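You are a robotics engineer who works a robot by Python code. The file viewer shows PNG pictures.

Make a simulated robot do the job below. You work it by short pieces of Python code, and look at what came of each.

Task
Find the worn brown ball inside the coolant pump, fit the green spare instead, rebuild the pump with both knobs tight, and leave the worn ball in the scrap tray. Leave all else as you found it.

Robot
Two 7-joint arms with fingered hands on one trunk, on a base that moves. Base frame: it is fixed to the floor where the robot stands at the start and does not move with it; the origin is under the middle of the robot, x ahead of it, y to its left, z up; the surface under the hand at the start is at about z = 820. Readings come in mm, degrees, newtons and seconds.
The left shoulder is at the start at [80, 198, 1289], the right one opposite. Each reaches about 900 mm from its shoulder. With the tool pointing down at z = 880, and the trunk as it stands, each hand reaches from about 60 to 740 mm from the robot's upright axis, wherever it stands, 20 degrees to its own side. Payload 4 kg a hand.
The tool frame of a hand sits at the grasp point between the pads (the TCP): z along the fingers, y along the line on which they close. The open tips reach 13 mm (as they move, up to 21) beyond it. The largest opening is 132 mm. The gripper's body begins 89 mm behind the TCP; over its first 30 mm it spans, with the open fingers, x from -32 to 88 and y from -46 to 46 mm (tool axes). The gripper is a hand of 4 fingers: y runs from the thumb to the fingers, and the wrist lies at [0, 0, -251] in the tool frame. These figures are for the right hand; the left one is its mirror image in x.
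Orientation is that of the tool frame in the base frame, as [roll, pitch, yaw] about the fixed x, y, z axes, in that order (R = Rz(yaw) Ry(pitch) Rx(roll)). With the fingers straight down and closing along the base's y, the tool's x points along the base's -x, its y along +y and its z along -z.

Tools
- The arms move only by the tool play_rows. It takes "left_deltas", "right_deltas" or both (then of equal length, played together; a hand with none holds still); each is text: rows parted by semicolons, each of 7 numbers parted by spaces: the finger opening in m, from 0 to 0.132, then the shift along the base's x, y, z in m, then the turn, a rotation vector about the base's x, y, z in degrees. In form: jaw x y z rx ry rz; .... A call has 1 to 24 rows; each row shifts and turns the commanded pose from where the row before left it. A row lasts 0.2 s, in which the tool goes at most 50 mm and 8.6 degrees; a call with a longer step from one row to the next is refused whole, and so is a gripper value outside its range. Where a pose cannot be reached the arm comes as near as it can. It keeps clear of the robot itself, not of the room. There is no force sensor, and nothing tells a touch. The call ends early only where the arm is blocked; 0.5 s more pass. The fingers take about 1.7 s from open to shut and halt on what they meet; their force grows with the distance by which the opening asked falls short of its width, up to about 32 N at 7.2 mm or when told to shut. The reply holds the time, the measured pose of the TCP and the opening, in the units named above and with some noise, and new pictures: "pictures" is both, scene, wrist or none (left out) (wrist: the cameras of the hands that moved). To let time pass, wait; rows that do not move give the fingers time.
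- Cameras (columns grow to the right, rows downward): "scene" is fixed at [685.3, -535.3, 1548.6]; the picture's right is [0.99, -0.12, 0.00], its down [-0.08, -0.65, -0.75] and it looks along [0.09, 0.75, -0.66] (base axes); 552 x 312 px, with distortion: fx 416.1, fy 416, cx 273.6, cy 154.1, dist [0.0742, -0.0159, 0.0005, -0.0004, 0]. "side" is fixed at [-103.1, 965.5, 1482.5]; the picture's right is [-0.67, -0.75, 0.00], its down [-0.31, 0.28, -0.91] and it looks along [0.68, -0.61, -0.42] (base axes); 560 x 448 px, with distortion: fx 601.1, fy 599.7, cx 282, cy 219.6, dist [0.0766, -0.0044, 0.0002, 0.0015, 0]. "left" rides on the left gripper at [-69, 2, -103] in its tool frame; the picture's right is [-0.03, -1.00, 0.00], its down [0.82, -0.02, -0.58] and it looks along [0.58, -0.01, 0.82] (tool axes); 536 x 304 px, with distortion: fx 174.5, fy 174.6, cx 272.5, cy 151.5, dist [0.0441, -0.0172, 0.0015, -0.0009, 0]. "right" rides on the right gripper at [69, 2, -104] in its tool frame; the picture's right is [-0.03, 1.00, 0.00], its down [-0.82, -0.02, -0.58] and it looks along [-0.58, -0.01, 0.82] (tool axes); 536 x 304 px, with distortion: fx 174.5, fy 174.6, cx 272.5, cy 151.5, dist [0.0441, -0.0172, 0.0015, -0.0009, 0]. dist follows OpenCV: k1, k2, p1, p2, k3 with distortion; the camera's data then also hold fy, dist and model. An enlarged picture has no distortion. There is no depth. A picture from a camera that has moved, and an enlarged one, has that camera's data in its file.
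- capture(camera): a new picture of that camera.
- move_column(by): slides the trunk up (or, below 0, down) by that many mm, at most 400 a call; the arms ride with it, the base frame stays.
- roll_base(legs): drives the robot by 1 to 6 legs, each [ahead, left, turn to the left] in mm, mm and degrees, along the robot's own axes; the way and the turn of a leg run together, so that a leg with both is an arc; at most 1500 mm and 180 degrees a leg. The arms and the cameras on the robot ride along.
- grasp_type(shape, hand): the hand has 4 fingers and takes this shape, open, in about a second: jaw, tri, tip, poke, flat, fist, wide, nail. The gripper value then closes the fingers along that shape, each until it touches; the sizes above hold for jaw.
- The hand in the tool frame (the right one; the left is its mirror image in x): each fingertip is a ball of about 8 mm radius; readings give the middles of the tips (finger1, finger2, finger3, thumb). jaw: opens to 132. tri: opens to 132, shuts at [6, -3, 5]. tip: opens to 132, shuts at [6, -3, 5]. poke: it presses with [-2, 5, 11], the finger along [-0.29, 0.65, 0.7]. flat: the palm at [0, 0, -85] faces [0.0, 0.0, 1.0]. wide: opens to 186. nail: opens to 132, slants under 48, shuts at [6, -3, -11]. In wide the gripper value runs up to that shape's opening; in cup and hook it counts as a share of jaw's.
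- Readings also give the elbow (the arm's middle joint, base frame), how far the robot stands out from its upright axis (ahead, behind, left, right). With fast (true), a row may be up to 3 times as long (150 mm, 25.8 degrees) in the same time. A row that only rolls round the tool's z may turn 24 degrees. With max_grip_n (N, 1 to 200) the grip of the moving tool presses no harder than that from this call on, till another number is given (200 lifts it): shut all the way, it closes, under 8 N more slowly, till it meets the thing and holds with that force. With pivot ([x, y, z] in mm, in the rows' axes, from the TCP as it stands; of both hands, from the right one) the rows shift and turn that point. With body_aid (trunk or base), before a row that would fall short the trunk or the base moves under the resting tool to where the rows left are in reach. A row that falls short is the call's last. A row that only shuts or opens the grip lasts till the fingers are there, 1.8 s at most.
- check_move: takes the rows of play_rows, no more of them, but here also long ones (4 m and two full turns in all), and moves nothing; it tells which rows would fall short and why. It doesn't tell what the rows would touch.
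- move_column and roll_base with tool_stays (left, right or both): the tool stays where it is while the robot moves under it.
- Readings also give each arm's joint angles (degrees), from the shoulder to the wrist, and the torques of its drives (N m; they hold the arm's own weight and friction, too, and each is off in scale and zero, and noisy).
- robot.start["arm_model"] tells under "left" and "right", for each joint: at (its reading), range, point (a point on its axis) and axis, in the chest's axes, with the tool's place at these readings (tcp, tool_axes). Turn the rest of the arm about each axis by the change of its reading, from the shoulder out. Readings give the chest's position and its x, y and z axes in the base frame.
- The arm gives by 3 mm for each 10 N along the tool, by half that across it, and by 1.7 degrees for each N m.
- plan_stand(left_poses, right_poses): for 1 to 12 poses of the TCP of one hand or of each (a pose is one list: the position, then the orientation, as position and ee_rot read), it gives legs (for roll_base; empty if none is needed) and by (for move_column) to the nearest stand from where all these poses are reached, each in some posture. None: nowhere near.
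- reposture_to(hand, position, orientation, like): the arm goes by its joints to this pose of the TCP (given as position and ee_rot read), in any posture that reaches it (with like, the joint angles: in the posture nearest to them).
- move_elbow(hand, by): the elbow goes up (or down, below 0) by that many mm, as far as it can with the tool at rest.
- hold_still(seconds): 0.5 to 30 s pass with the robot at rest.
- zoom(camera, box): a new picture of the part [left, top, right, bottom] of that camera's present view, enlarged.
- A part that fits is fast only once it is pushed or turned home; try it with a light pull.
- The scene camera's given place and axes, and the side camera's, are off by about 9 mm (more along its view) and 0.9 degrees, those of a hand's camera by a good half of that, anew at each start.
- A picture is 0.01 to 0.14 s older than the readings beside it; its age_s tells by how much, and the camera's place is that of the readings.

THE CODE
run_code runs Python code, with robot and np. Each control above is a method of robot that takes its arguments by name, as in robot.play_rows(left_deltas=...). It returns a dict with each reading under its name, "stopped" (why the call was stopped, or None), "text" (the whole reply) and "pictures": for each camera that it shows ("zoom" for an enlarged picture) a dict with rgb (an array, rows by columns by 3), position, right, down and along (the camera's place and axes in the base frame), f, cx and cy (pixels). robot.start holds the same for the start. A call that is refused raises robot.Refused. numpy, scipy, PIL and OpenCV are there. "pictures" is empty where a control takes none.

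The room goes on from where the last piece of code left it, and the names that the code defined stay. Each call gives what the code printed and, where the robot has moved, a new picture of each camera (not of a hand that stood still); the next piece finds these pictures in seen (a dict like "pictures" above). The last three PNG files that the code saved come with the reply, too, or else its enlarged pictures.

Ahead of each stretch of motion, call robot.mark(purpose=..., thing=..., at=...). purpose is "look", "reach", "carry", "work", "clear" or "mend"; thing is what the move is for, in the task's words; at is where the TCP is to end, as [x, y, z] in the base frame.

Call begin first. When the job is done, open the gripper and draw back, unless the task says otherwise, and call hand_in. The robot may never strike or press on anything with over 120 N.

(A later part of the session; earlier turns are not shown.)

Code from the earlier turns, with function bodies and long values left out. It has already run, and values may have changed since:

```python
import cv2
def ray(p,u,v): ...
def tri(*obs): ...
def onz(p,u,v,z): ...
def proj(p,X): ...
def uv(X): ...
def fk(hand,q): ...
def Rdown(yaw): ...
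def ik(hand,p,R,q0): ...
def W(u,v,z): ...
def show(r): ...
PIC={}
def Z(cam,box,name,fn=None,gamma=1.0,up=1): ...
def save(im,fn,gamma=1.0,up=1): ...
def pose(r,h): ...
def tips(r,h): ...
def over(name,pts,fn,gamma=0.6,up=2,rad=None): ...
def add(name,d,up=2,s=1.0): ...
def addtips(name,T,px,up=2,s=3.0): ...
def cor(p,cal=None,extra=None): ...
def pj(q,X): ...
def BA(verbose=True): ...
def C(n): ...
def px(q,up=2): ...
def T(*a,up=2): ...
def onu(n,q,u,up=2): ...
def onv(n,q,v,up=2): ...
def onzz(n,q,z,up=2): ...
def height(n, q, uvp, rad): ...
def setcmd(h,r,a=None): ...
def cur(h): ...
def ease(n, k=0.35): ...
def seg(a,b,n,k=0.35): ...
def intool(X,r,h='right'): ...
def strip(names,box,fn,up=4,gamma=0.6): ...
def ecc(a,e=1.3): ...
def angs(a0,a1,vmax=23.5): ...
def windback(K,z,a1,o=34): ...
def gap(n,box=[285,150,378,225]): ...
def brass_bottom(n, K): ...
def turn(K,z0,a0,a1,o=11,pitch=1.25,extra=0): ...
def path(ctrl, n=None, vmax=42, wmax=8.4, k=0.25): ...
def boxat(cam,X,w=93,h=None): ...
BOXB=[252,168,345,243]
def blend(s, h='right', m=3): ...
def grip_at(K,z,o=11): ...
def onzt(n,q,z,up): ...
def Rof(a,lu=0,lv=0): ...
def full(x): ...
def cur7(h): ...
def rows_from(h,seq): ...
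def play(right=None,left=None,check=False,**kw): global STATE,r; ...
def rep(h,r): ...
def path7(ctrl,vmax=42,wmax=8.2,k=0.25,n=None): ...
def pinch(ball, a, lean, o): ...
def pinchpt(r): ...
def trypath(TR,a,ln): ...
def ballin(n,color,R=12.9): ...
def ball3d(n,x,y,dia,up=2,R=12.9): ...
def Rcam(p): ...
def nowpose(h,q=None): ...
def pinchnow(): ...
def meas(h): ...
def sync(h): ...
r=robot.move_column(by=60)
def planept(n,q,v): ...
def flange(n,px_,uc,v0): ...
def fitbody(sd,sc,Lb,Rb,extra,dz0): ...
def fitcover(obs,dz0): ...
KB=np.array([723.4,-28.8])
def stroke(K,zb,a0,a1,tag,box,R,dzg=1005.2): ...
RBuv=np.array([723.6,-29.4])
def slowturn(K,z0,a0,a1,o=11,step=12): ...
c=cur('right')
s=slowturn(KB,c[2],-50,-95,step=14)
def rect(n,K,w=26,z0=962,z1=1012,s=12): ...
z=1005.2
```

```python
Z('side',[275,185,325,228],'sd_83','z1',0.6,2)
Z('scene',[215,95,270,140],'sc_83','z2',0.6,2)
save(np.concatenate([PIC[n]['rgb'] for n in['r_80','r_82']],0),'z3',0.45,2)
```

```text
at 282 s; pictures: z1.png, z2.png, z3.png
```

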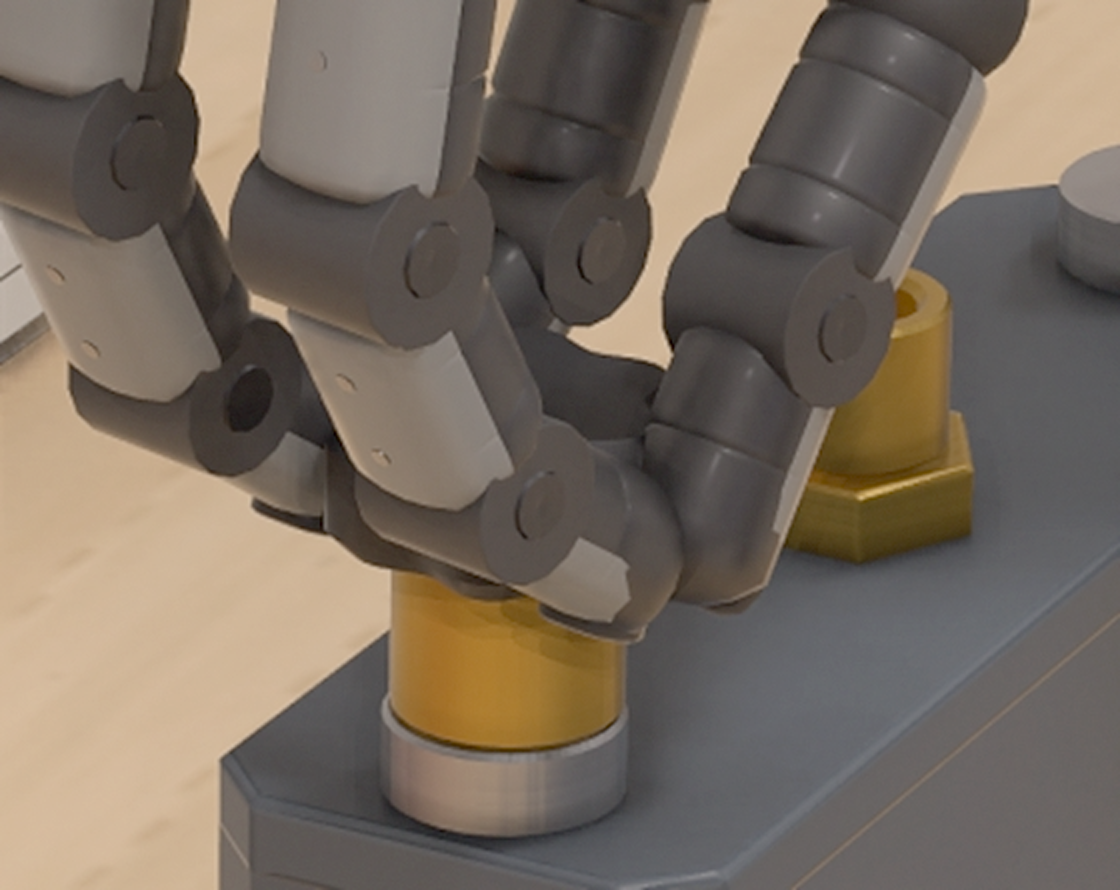

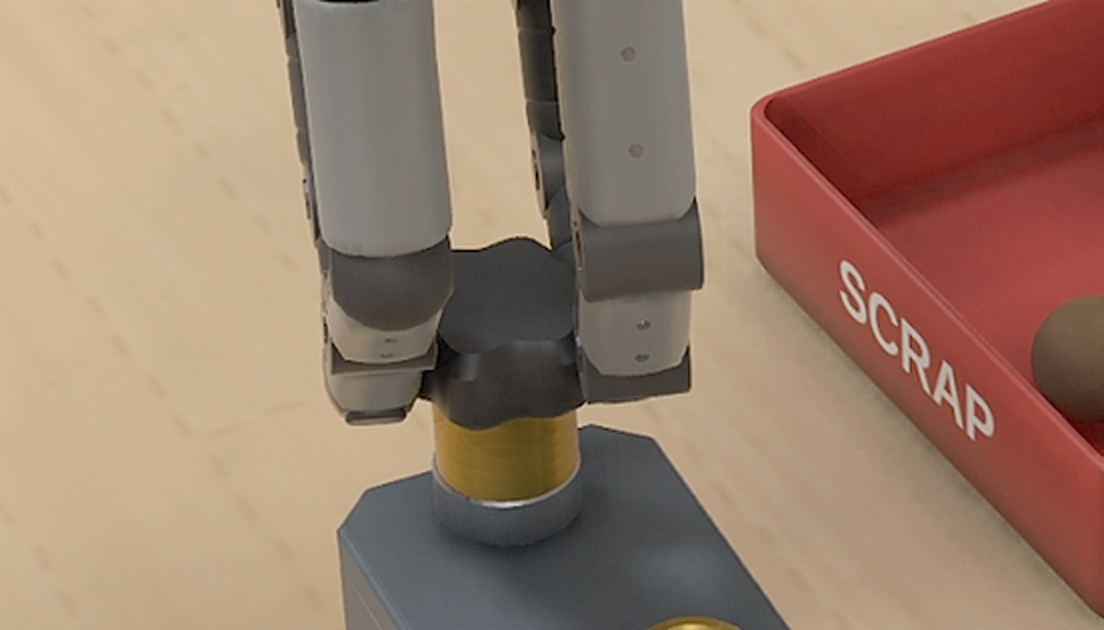

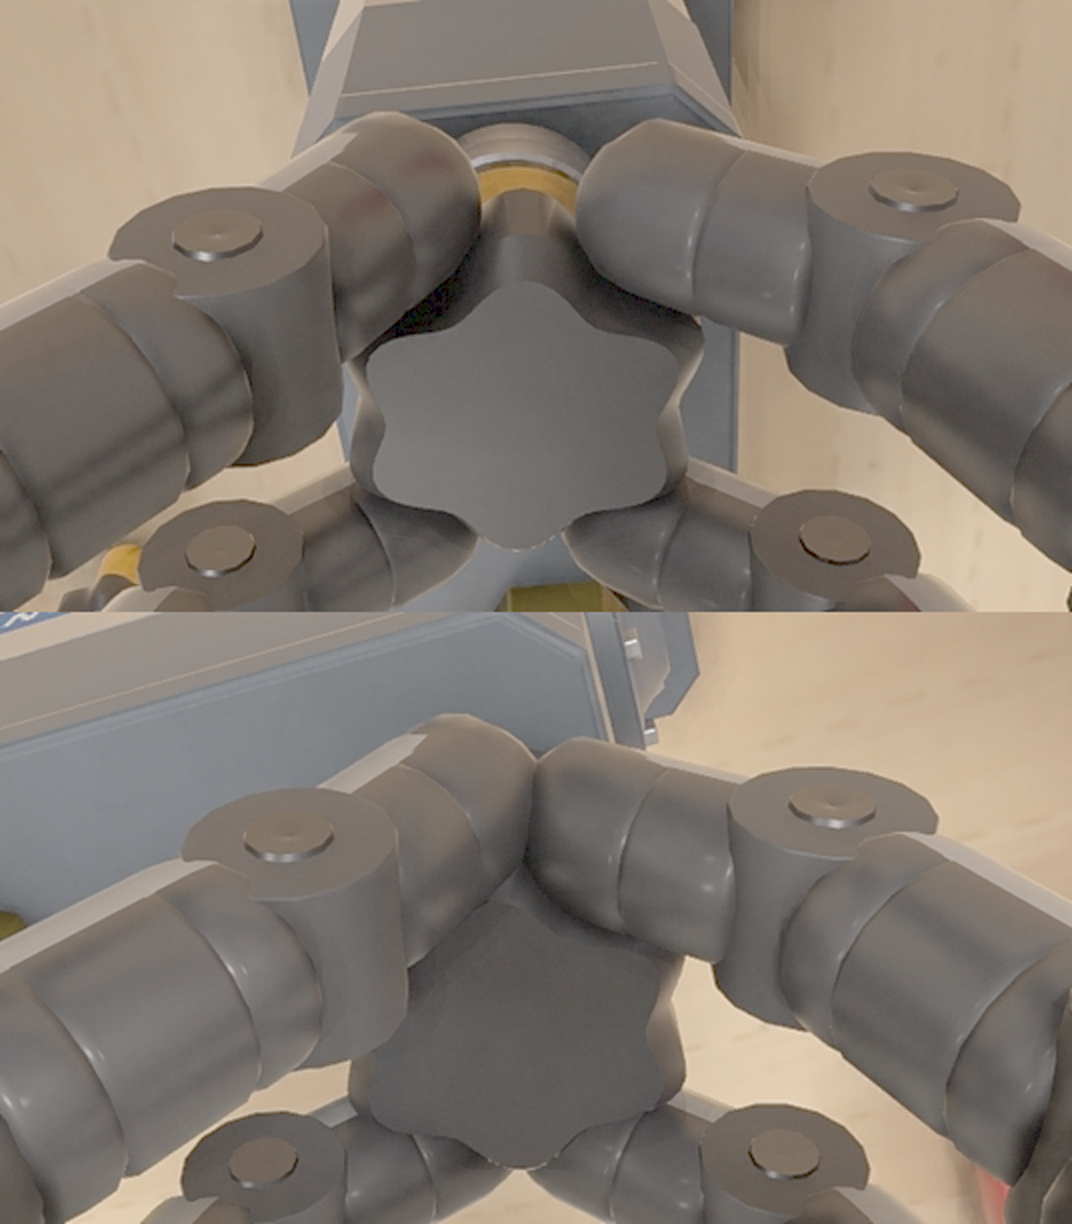

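```python
c=cur('right')
play(right=blend(slowturn(KB,c[2],-15,-35,step=8)))
Z('side',BOXB,'sd_84','z1',0.7,1)
print('brass',brass_bottom('sd_84',RBuv))
Z('right',[225,95,335,185],'r_84','z2',0.45,2)
Z('scene',[215,95,270,140],'sc_84','z3',0.6,1)
print(r['right_fingertips'],r['right_joint torques'])
```

```text
t283.7 right uvz [ 725.33  -26.73 1005.5 ] a -35.0 err [1.75 0.78 0.51] rot err [-0.36  0.01  0.3 ] open 4.7 j7 97.7 tq7 0.2
brass 974.9499999999937
[[18.1, 8.6, 4.9], [-18.3, 8.5, 5.3], [-17.6, -11.0, 4.6], [19.2, -9.5, 5.1]] [-0.97, 14.74, 11.46, 6.51, 0.5, 0.56, 0.2]
at 284 s; pictures: scene, right, side, z1.png, z2.png, z3.png
```

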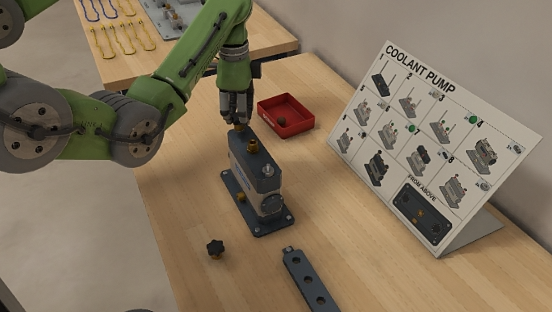

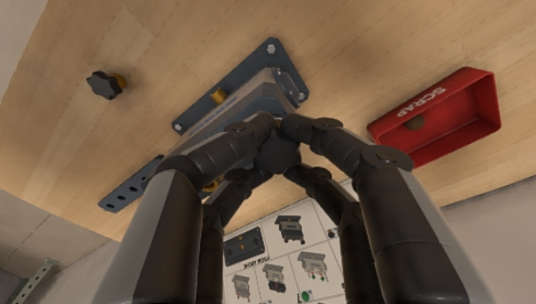

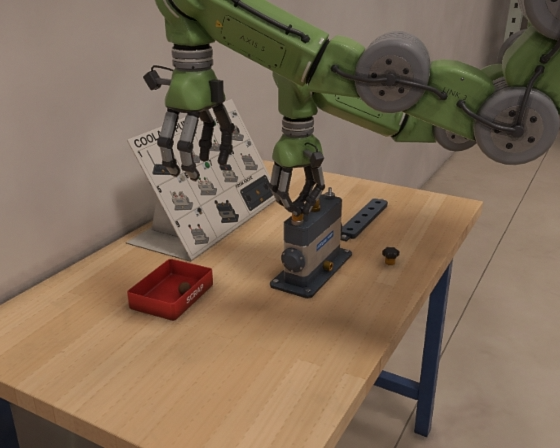

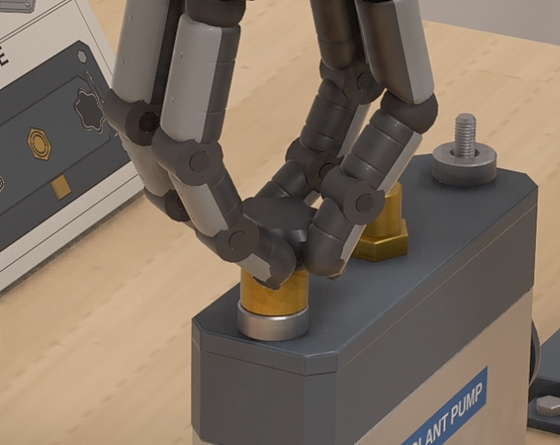

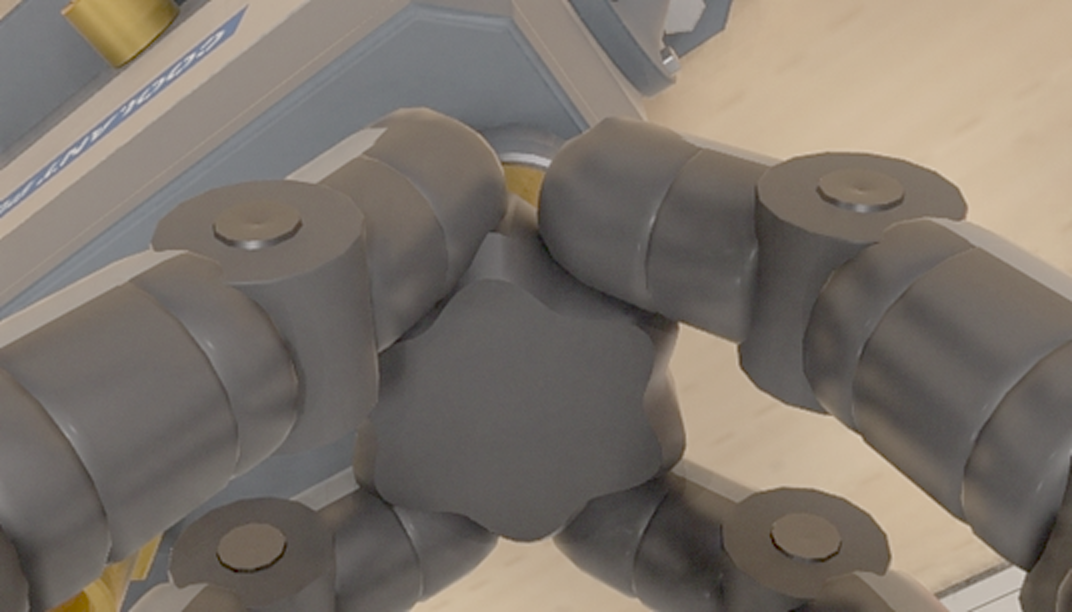

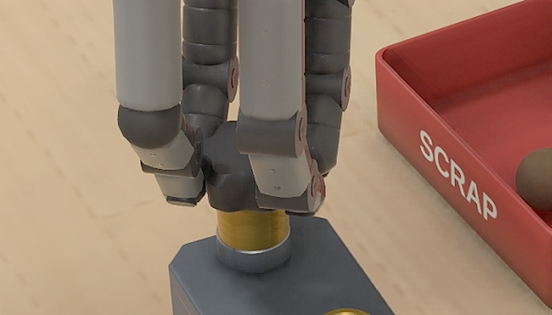

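```python
def lobe_angle(n,ztop,K,plot=None):
    # turn of the knob's lobes (in a, mod 60), from the outline of its top face
    q=C(n);c=np.array([*K,ztop]);s=10
    g=np.arange(-22,22,1/s);U,V=np.meshgrid(g,g)
    P=W(c[0],c[1],ztop)[None,None]+U[...,None]*(W(1,0,0)-W(0,0,0))+V[...,None]*(W(0,1,0)-W(0,0,0))
    rel=P-q['position'];x=rel@q['right'];y=rel@q['down'];zz=rel@q['along']
    im=cv2.remap(PIC[n]['rgb'],(q['f']*x/zz+q['cx']).astype(np.float32),(q['f']*y/zz+q['cy']).astype(np.float32),cv2.INTER_CUBIC)
    return im[::-1]
c=cur('right')
play(right=blend(slowturn(KB,c[2],-35,-50,step=7)))
Z('side',BOXB,'sd_85','z1',0.7,1)
print('brass',brass_bottom('sd_85',RBuv))
Z('right',[225,95,335,185],'r_85','z2',0.45,2)
print(r['right_fingertips'],r['right_joint torques'])
save(np.concatenate([lobe_angle(n,1007,RBuv) for n in['r_81','r_82','r_84','r_85']],1),'z3',0.45,1)
```

```text
t284.9 right uvz [ 725.32  -27.37 1005.3 ] a -50.0 err [1.41 0.24 0.36] rot err [-0.13  0.15  0.4 ] open 5.4 j7 111.8 tq7 0.27
brass 974.9499999999937
[[17.9, 9.5, 4.9], [-18.2, 9.3, 4.9], [-18.3, -9.6, 5.2], [18.9, -10.7, 4.6]] [-2.35, 16.11, 11.66, 6.95, 1.16, 1.11, 0.27]
at 285 s; pictures: scene, right, side, z1.png, z2.png, z3.png
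```

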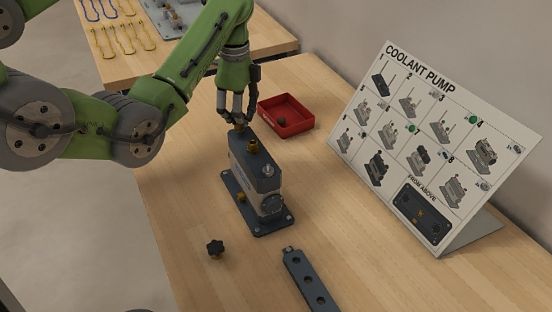

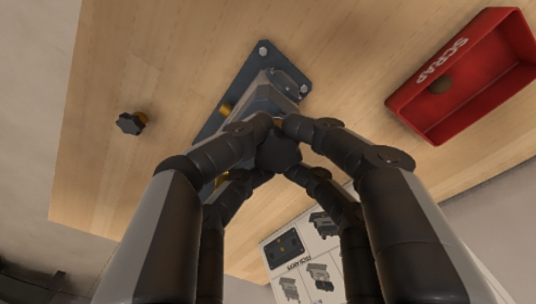

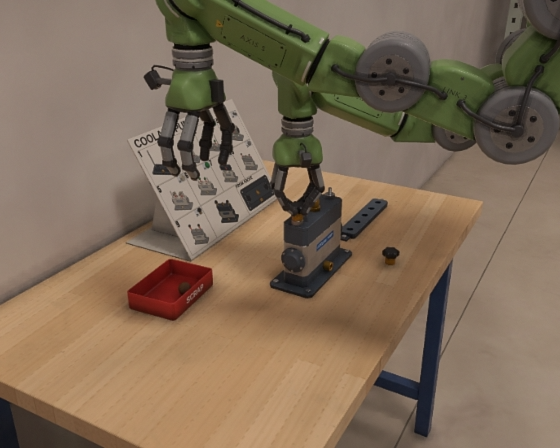

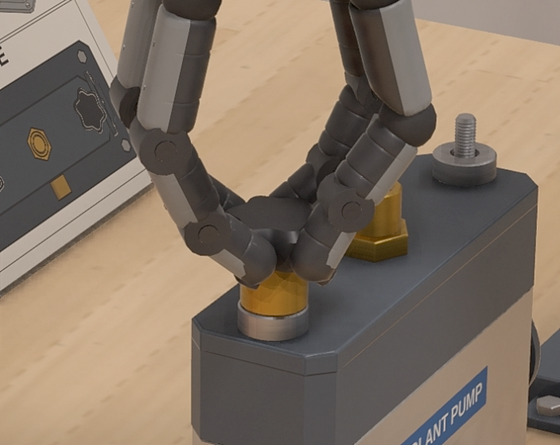

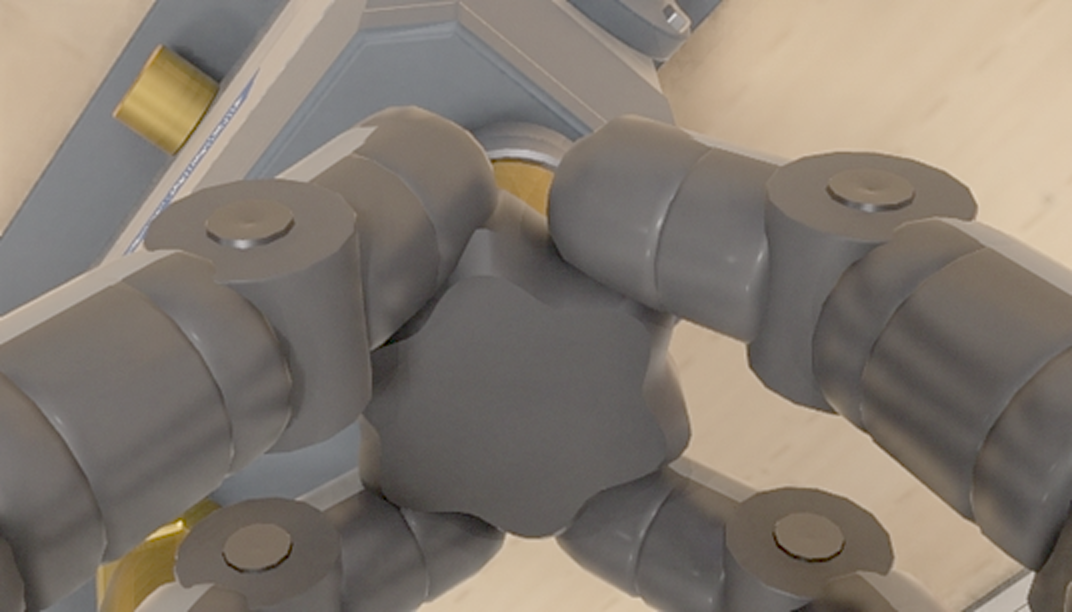

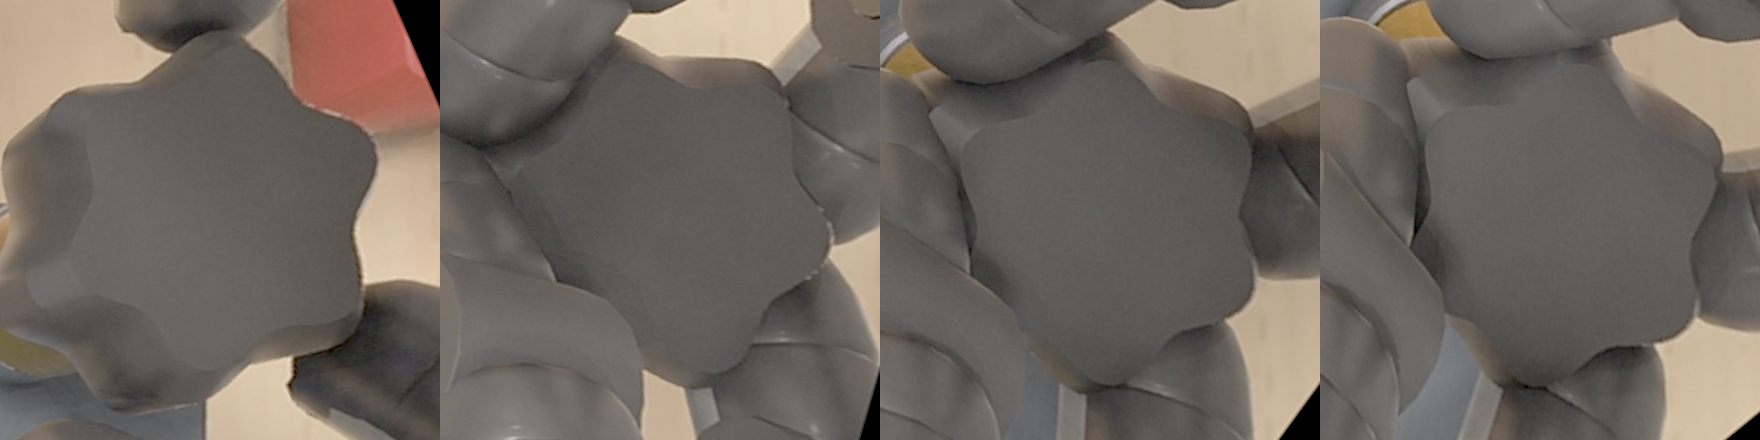

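```python
c=cur('right')
play(right=blend(slowturn(KB,c[2],-50,-65,step=7)))
Z('side',BOXB,'sd_86','z1',0.7,1)
print('brass',brass_bottom('sd_86',RBuv))
Z('right',[225,95,335,185],'r_86','z2',0.45,2)
print(r['right_fingertips'],r['right_joint torques'])
save(np.concatenate([lobe_angle(n,1007,RBuv) for n in['r_84','r_85','r_86']],1),'z3',0.45,1)
```

```text
t286.0 right uvz [ 724.23  -28.36 1004.5 ] a -65.0 err [ 0.03 -0.59 -0.39] rot err [-0.09 -0.04  0.6 ] open 5.3 j7 126.4 tq7 0.4
brass 974.9499999999937
[[17.9, 9.5, 4.9], [-18.2, 9.3, 4.9], [-18.6, -8.3, 4.6], [18.9, -10.7, 4.6]] [-3.16, 15.64, 11.55, 7.15, 1.66, 1.56, 0.4]
at 286 s; pictures: scene, right, side, z1.png, z2.png, z3.png
```

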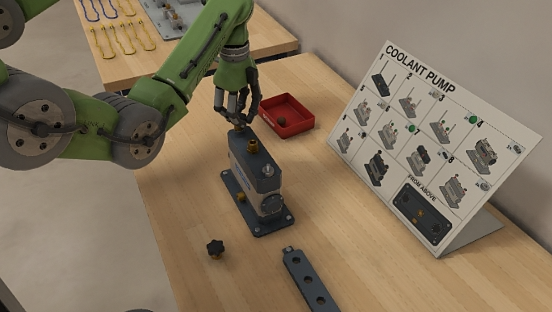

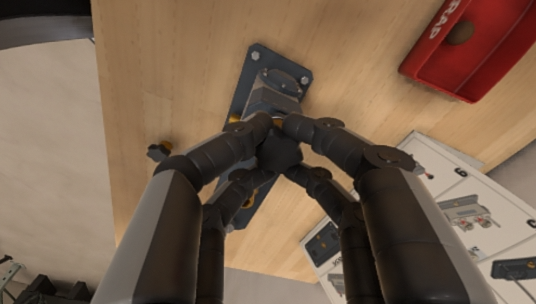

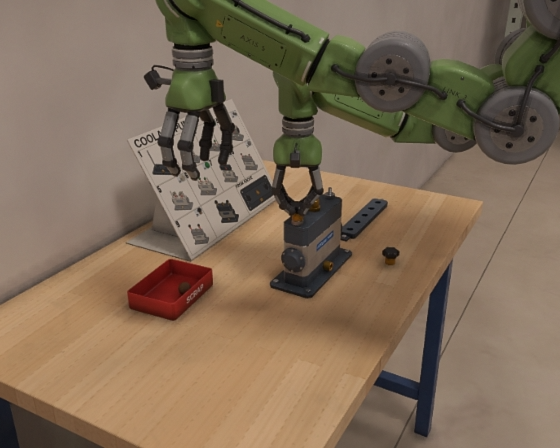

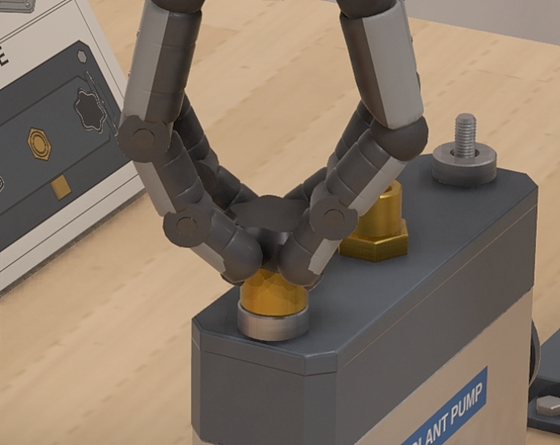

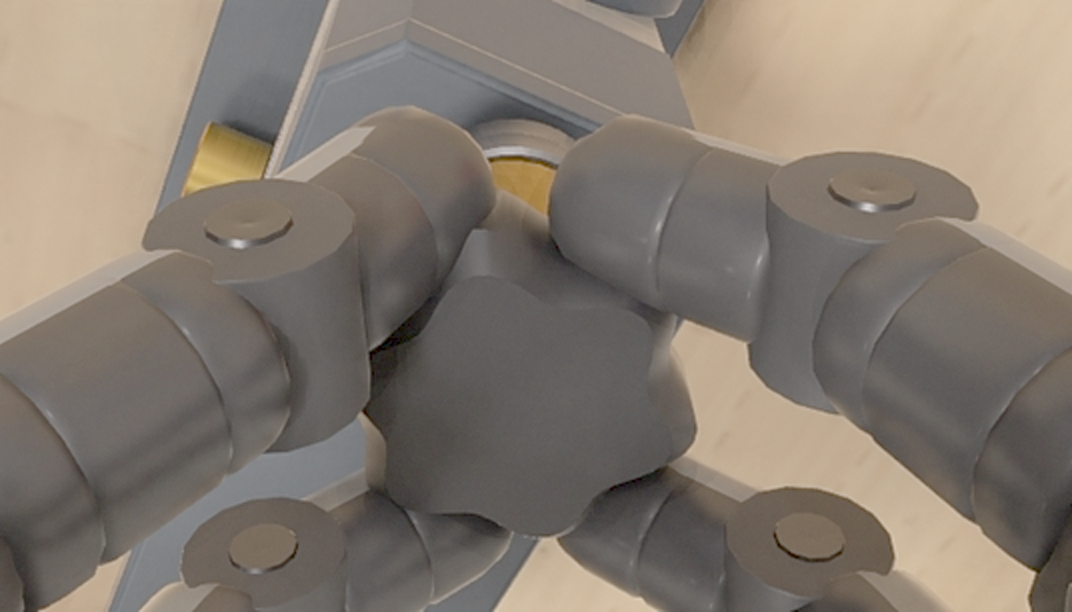

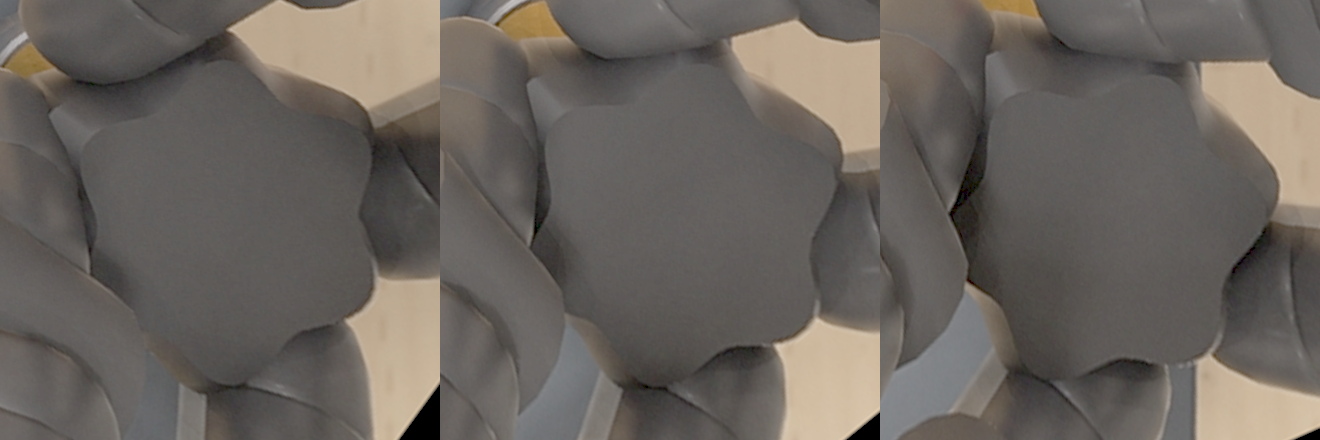

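```python
c=cur('right')
play(right=blend(slowturn(KB,c[2],-65,-80,step=7)))
Z('side',BOXB,'sd_87','z1',0.7,1)
print('brass',brass_bottom('sd_87',RBuv))
Z('right',[225,95,335,185],'r_87','z2',0.45,2)
print(r['right_fingertips'],r['right_joint torques'])
save(np.concatenate([lobe_angle(n,1007,RBuv) for n in['r_85','r_86','r_87']],1),'z3',0.45,1)
```

```text
t287.1 right uvz [ 726.03  -28.67 1005.8 ] a -80.0 err [ 1.59 -0.66  0.96] rot err [-0.31  0.05  1.1 ] open 5.3 j7 140.4 tq7 0.45
brass 974.8999999999937
[[17.9, 9.5, 4.9], [-18.2, 9.3, 4.9], [-18.2, -9.7, 3.4], [18.9, -10.9, 5.9]] [-2.79, 17.78, 12.45, 7.71, 1.32, 1.22, 0.45]
at 287 s; pictures: scene, right, side, z1.png, z2.png, z3.png
```

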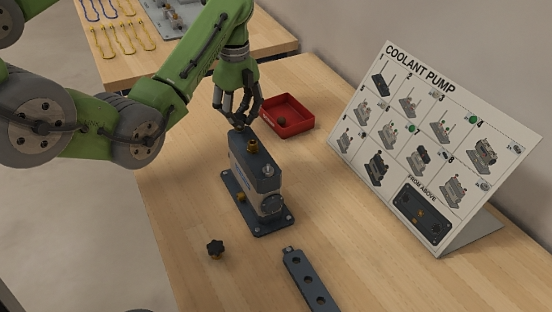

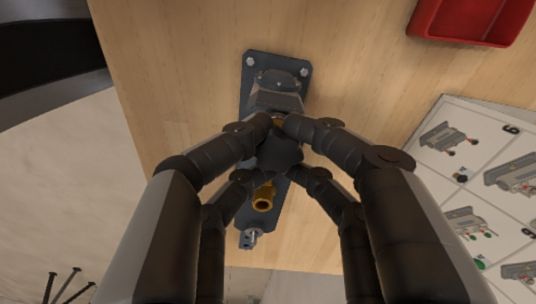

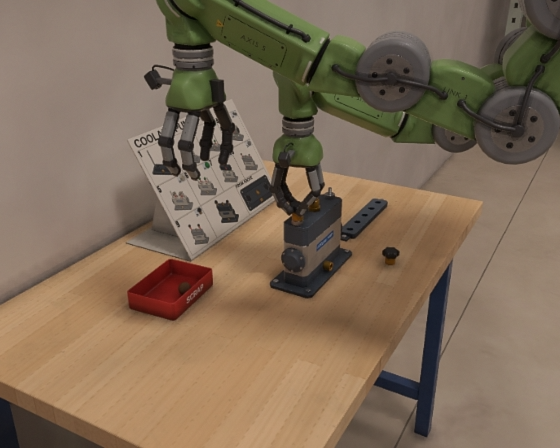

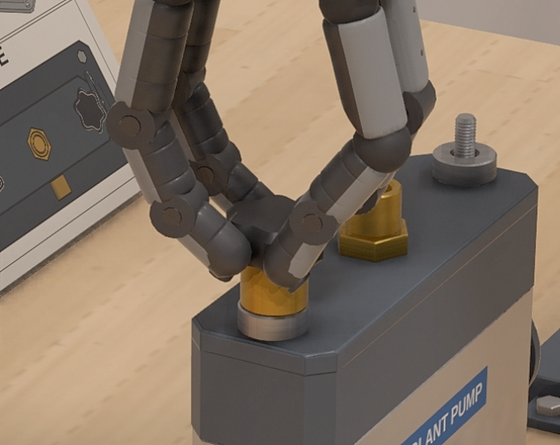

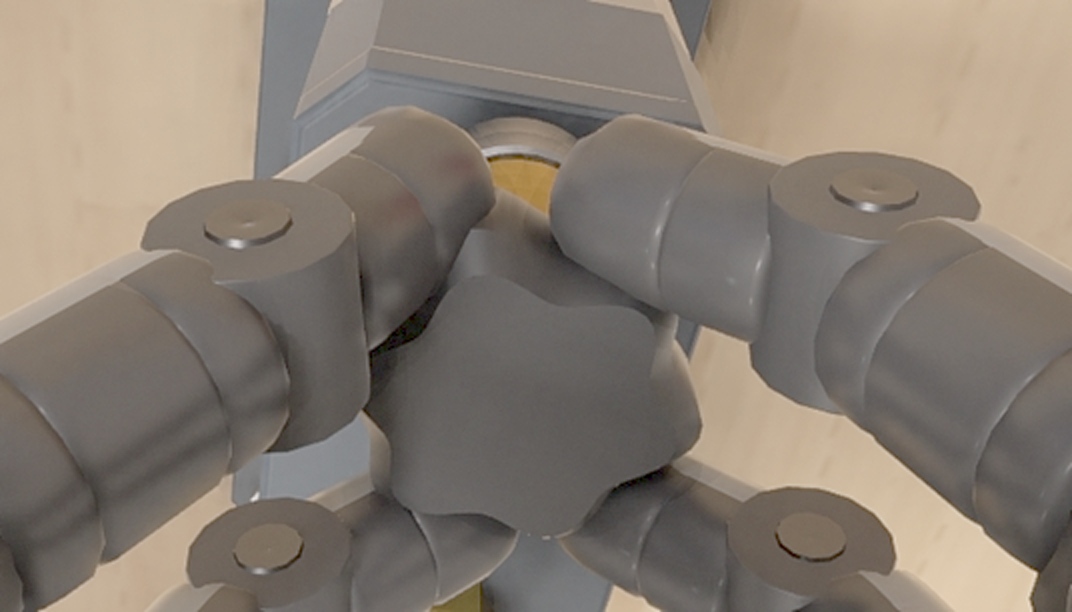

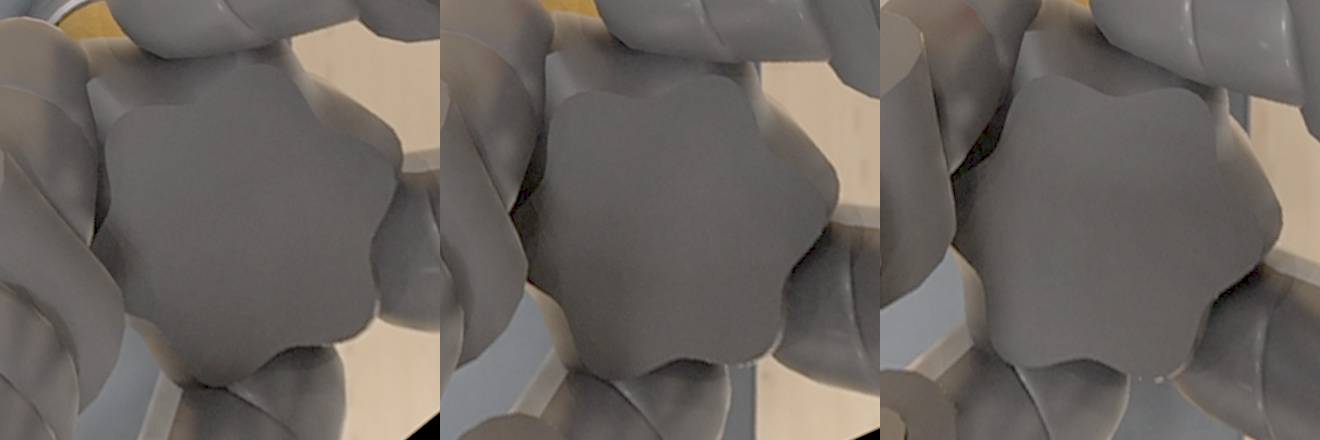

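```python
robot.mark(purpose="clear",thing="left knob",at=list(W(723.6,-29,1005)))
c=cur('right')
play(right=[np.r_[c[:4],40]])
Z('right',[225,95,335,185],'r_88','z2',0.45,1)
Z('side',BOXB,'sd_88')
print('brass',brass_bottom('sd_88',RBuv))
save(np.concatenate([lobe_angle(n,1007,RBuv) for n in['r_87','r_88']],1),'z3',0.45,1)
c=cur('right')
KA0=np.array([584.75,-217.5])
s=path7([c,[c[0],c[1],1040,-78,42],[715,-45,1062,-55,42],[650,-130,1050,5,42],[590,-210,985,62,42],[*KA0,925,85,42],[*KA0,880,88,42]],vmax=42,wmax=8.4,k=0.15)
print(len(s));print(np.round(np.array(s)[:,:5],0))
if len(s)<=24: play(right=s,check=True)
```

```text
t288.8 right uvz [ 725.2   -26.79 1005.3 ] a -80.0 err [0.76 1.22 0.46] rot err [-0.23  0.16  0.1 ] open 40.9 j7 141.2 tq7 0.02
brass 974.9999999999936
23
[[ 724.  -28. 1017.  -79.   41.]
 [ 722.  -32. 1035.  -74.   42.]
 [ 718.  -38. 1046.  -67.   42.]
 [ 712.  -46. 1052.  -58.   42.]
 [ 706.  -56. 1055.  -50.   42.]
 [ 698.  -66. 1056.  -42.   42.]
 [ 690.  -77. 1055.  -33.   42.]
 [ 682.  -88. 1054.  -25.   42.]
 [ 673. -100. 1052.  -16.   42.]
 [ 664. -112. 1048.   -8.   42.]
 [ 655. -123. 1044.    0.   42.]
 [ 646. -135. 1038.    9.   42.]
 [ 637. -147. 1032.   17.   42.]
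 [ 629. -158. 1024.   26.   42.]
 [ 620. -170. 1015.   34.   42.]
 [ 612. -180. 1005.   42.   42.]
 [ 605. -190.  993.   51.   42.]
 [ 598. -199.  980.   59.   42.]
 [ 593. -207.  964.   67.   42.]
 [ 588. -213.  943.   76.   42.]
 [ 586. -216.  917.   83.   42.]
 [ 585. -217.  892.   87.   42.]
 [ 585. -218.  880.   88.   42.]]
every row is in reach
right fingertips at the last pose, as now bent (base frame): [[601.0, -36.0, 876.0], [592.0, -1.0, 876.0], [646.0, 15.0, 876.0], [656.0, -20.0, 876.0]]
at 289 s; pictures: scene, right, side, z2.png, z3.png
```

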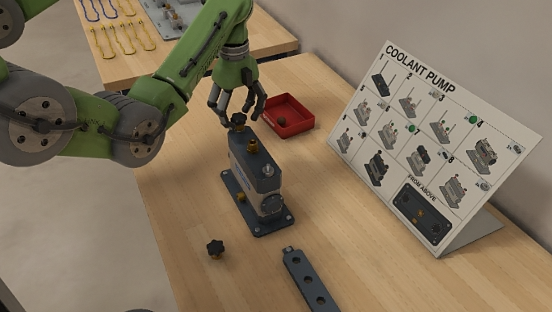

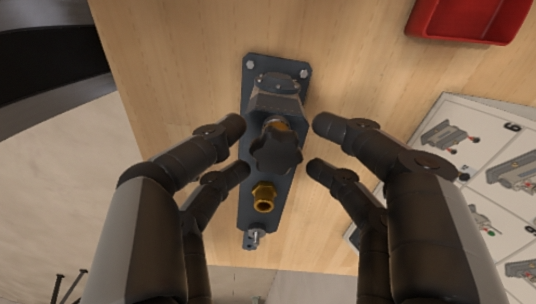

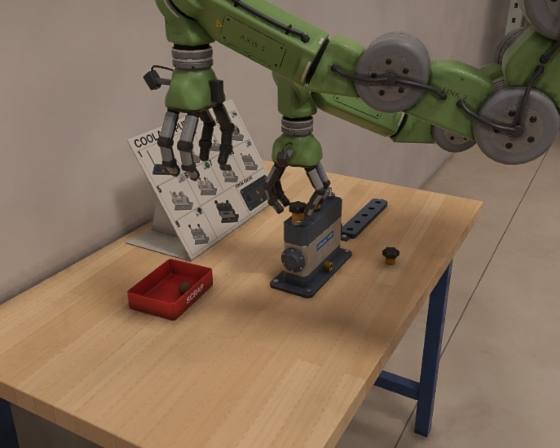

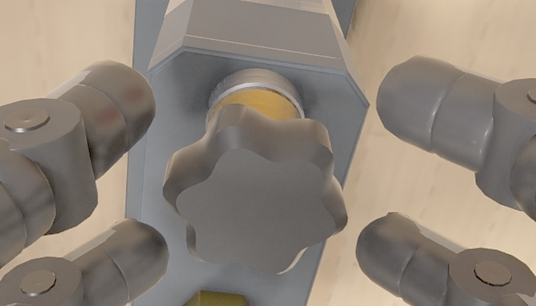

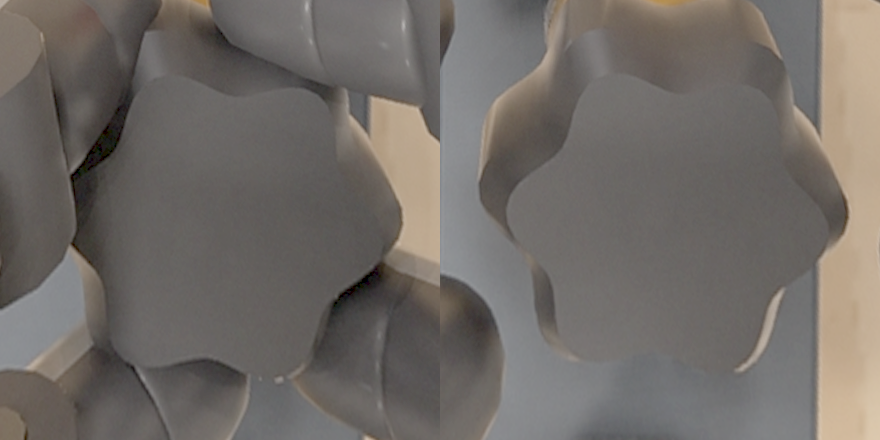

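```python
robot.mark(purpose="reach",thing="right knob on the bench",at=list(W(*KA0,850.3)))
play(right=s)
Z('right',[215,70,345,190],'r_89','z1',0.6,1)
Z('side',BOXB,'sd_89')
print('brass',brass_bottom('sd_89',RBuv))
save(np.concatenate([rect(n,RBuv,w=20) for n in['sd_top0','sd_89']],1),'z2',0.6,1)
save(lobe_angle('r_89',852.0,KA0),'z3',0.45,1)
```

```text
t294.4 right uvz [ 585.64 -216.85  880.5 ] a 88.0 err [0.89 0.65 0.5 ] rot err [-0.2   0.01 -0.2 ] open 41.0 j7 -16.6 tq7 0.05
brass 975.0499999999936
at 294 s; pictures: scene, right, side, z1.png, z2.png, z3.png
```

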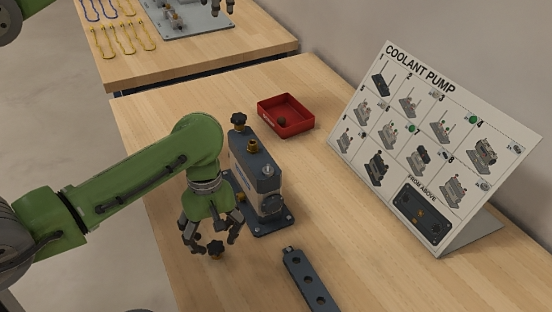

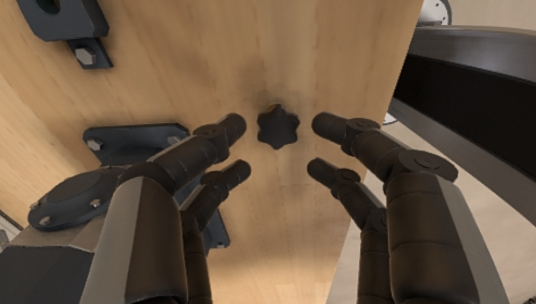

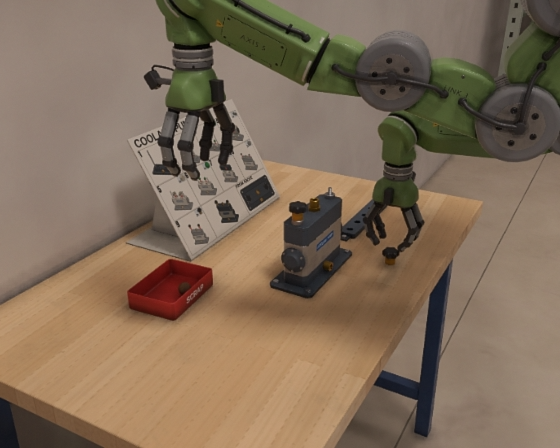

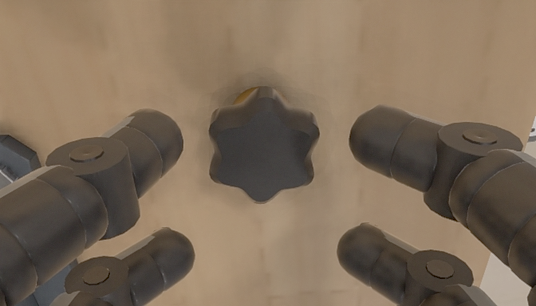

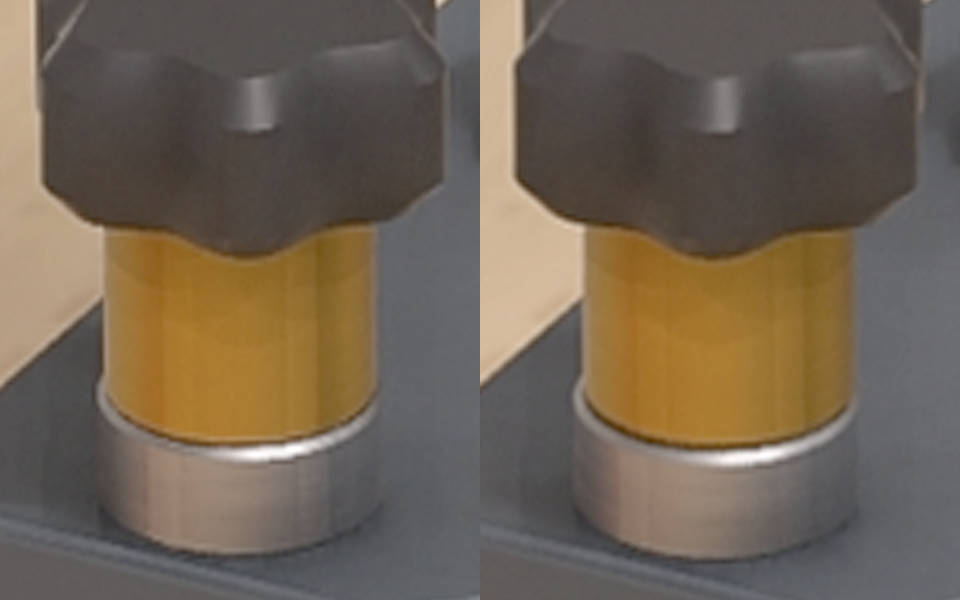

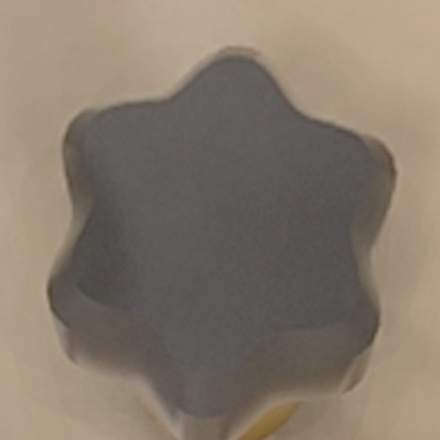

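```python
c=cur('right')
e=np.r_[584.3,-217.6,850.6,85,30]
play(right=seg(c,e,4))
Z('right',[225,95,335,185],'r_90','z1',0.6,1)
grip_at(e[:2],850.6)
Z('right',[225,95,335,185],'r_91','z2',0.6,1)
Z('side',[350,215,430,280],'sd_91','z3',0.6,1)
print(r['right_fingertips'])
```

```text
t295.7 right uvz [ 584.48 -215.91  850.2 ] a 85.0 err [ 0.18  1.69 -0.4 ] rot err [0.02 0.2  0.  ] open 30.8 j7 -11.3 tq7 -0.02
t297.1 right uvz [ 584.61 -218.29  851.7 ] a 85.0 err [ 0.31 -0.69  1.1 ] rot err [0.03 0.3  0.  ] open 17.6 j7 -11.6 tq7 0.02
[[17.9, 10.3, 2.6], [-17.7, 12.9, 2.5], [-18.8, -15.5, 2.7], [19.5, -10.6, 2.9]]
at 297 s; pictures: scene, right, side, z1.png, z2.png, z3.png
```

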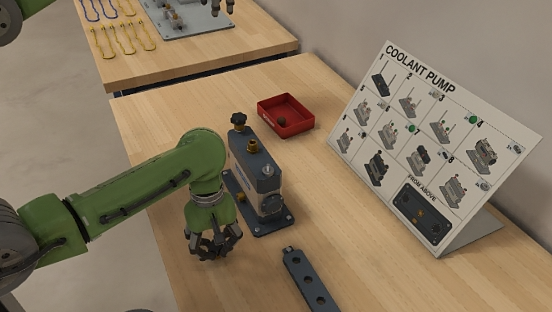

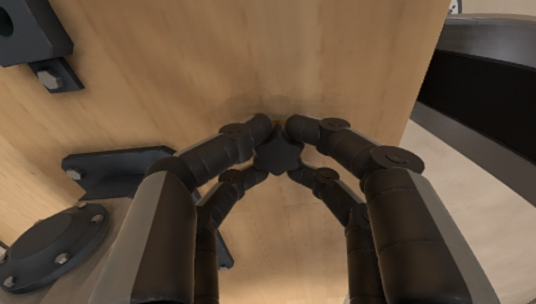

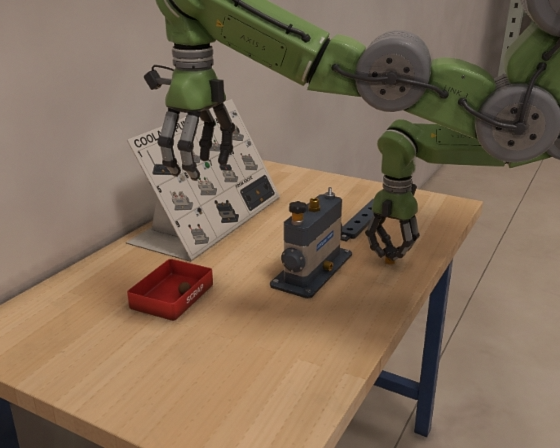

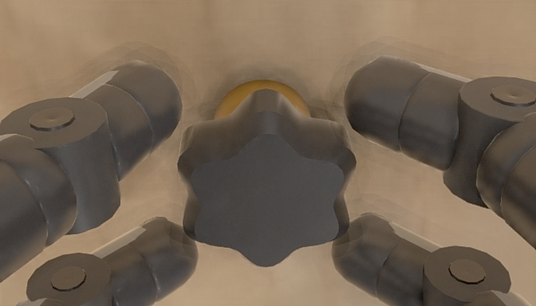

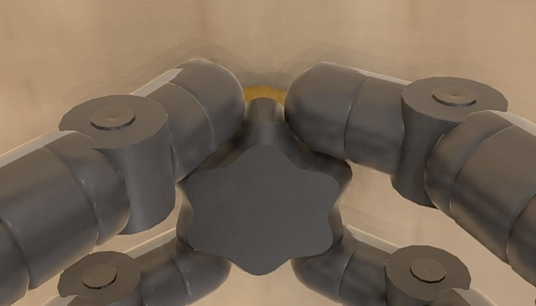

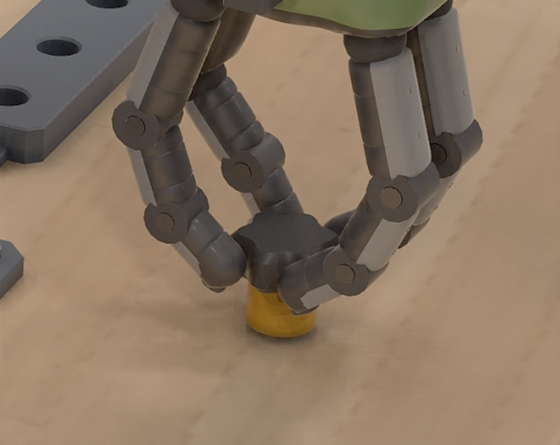

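```python
RAuv=np.array([722.5,-180.9]);BOXA=[285,150,378,225]
c=cur('right');H=np.array([722.7,-181.1])
s=path7([c,[c[0],c[1],890,90,11],[592,-215,980,122,11],[650,-200,1052,165,11],[*H,1058,200,11],[*H,1028,208,11]],vmax=36,wmax=8.2,k=0.2)
print(len(s));print(np.round(np.array(s)[:,:5],0))
robot.mark(purpose="carry",thing="right knob onto its rod",at=list(W(*H,1008)))
play(right=s)
Z('side',BOXA,'sd_92','z1',0.6,2)
Z('scene',[240,130,300,190],'sc_92','z2',0.6,2)
Z('right',[225,95,335,185],'r_92','z3',0.6,1)
print(brass_bottom('sd_92',RAuv),r['right_fingertips'])
```

```text
18
[[ 584. -218.  861.   87.   11.]
 [ 585. -217.  881.   91.   11.]
 [ 587. -217.  906.   97.   11.]
 [ 590. -216.  930.  105.   11.]
 [ 595. -215.  951.  114.   11.]
 [ 600. -213.  971.  122.   11.]
 [ 607. -211.  988.  130.   11.]
 [ 616. -209. 1003.  138.   11.]
 [ 626. -206. 1017.  146.   11.]
 [ 638. -203. 1028.  154.   11.]
 [ 651. -200. 1037.  162.   11.]
 [ 665. -196. 1044.  170.   11.]
 [ 679. -192. 1049.  178.   11.]
 [ 694. -189. 1051.  186.   11.]
 [ 708. -185. 1050.  194.   11.]
 [ 717. -182. 1044.  201.   11.]
 [ 722. -181. 1035.  206.   11.]
 [ 723. -181. 1028.  208.   11.]]
t301.2 right uvz [ 721.18 -180.19 1029.  ] a 208.0 err [-1.52  0.91  1.  ] rot err [ 0.14 -0.27 -0.1 ] open 17.1 j7 -150.8 tq7 -0.02
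994.399999999976 [[17.9, 10.3, 2.6], [-17.4, 12.0, 3.1], [-18.2, -15.3, 3.6], [20.0, -11.2, 3.2]]
at 301 s; pictures: scene, right, side, z1.png, z2.png, z3.png
```

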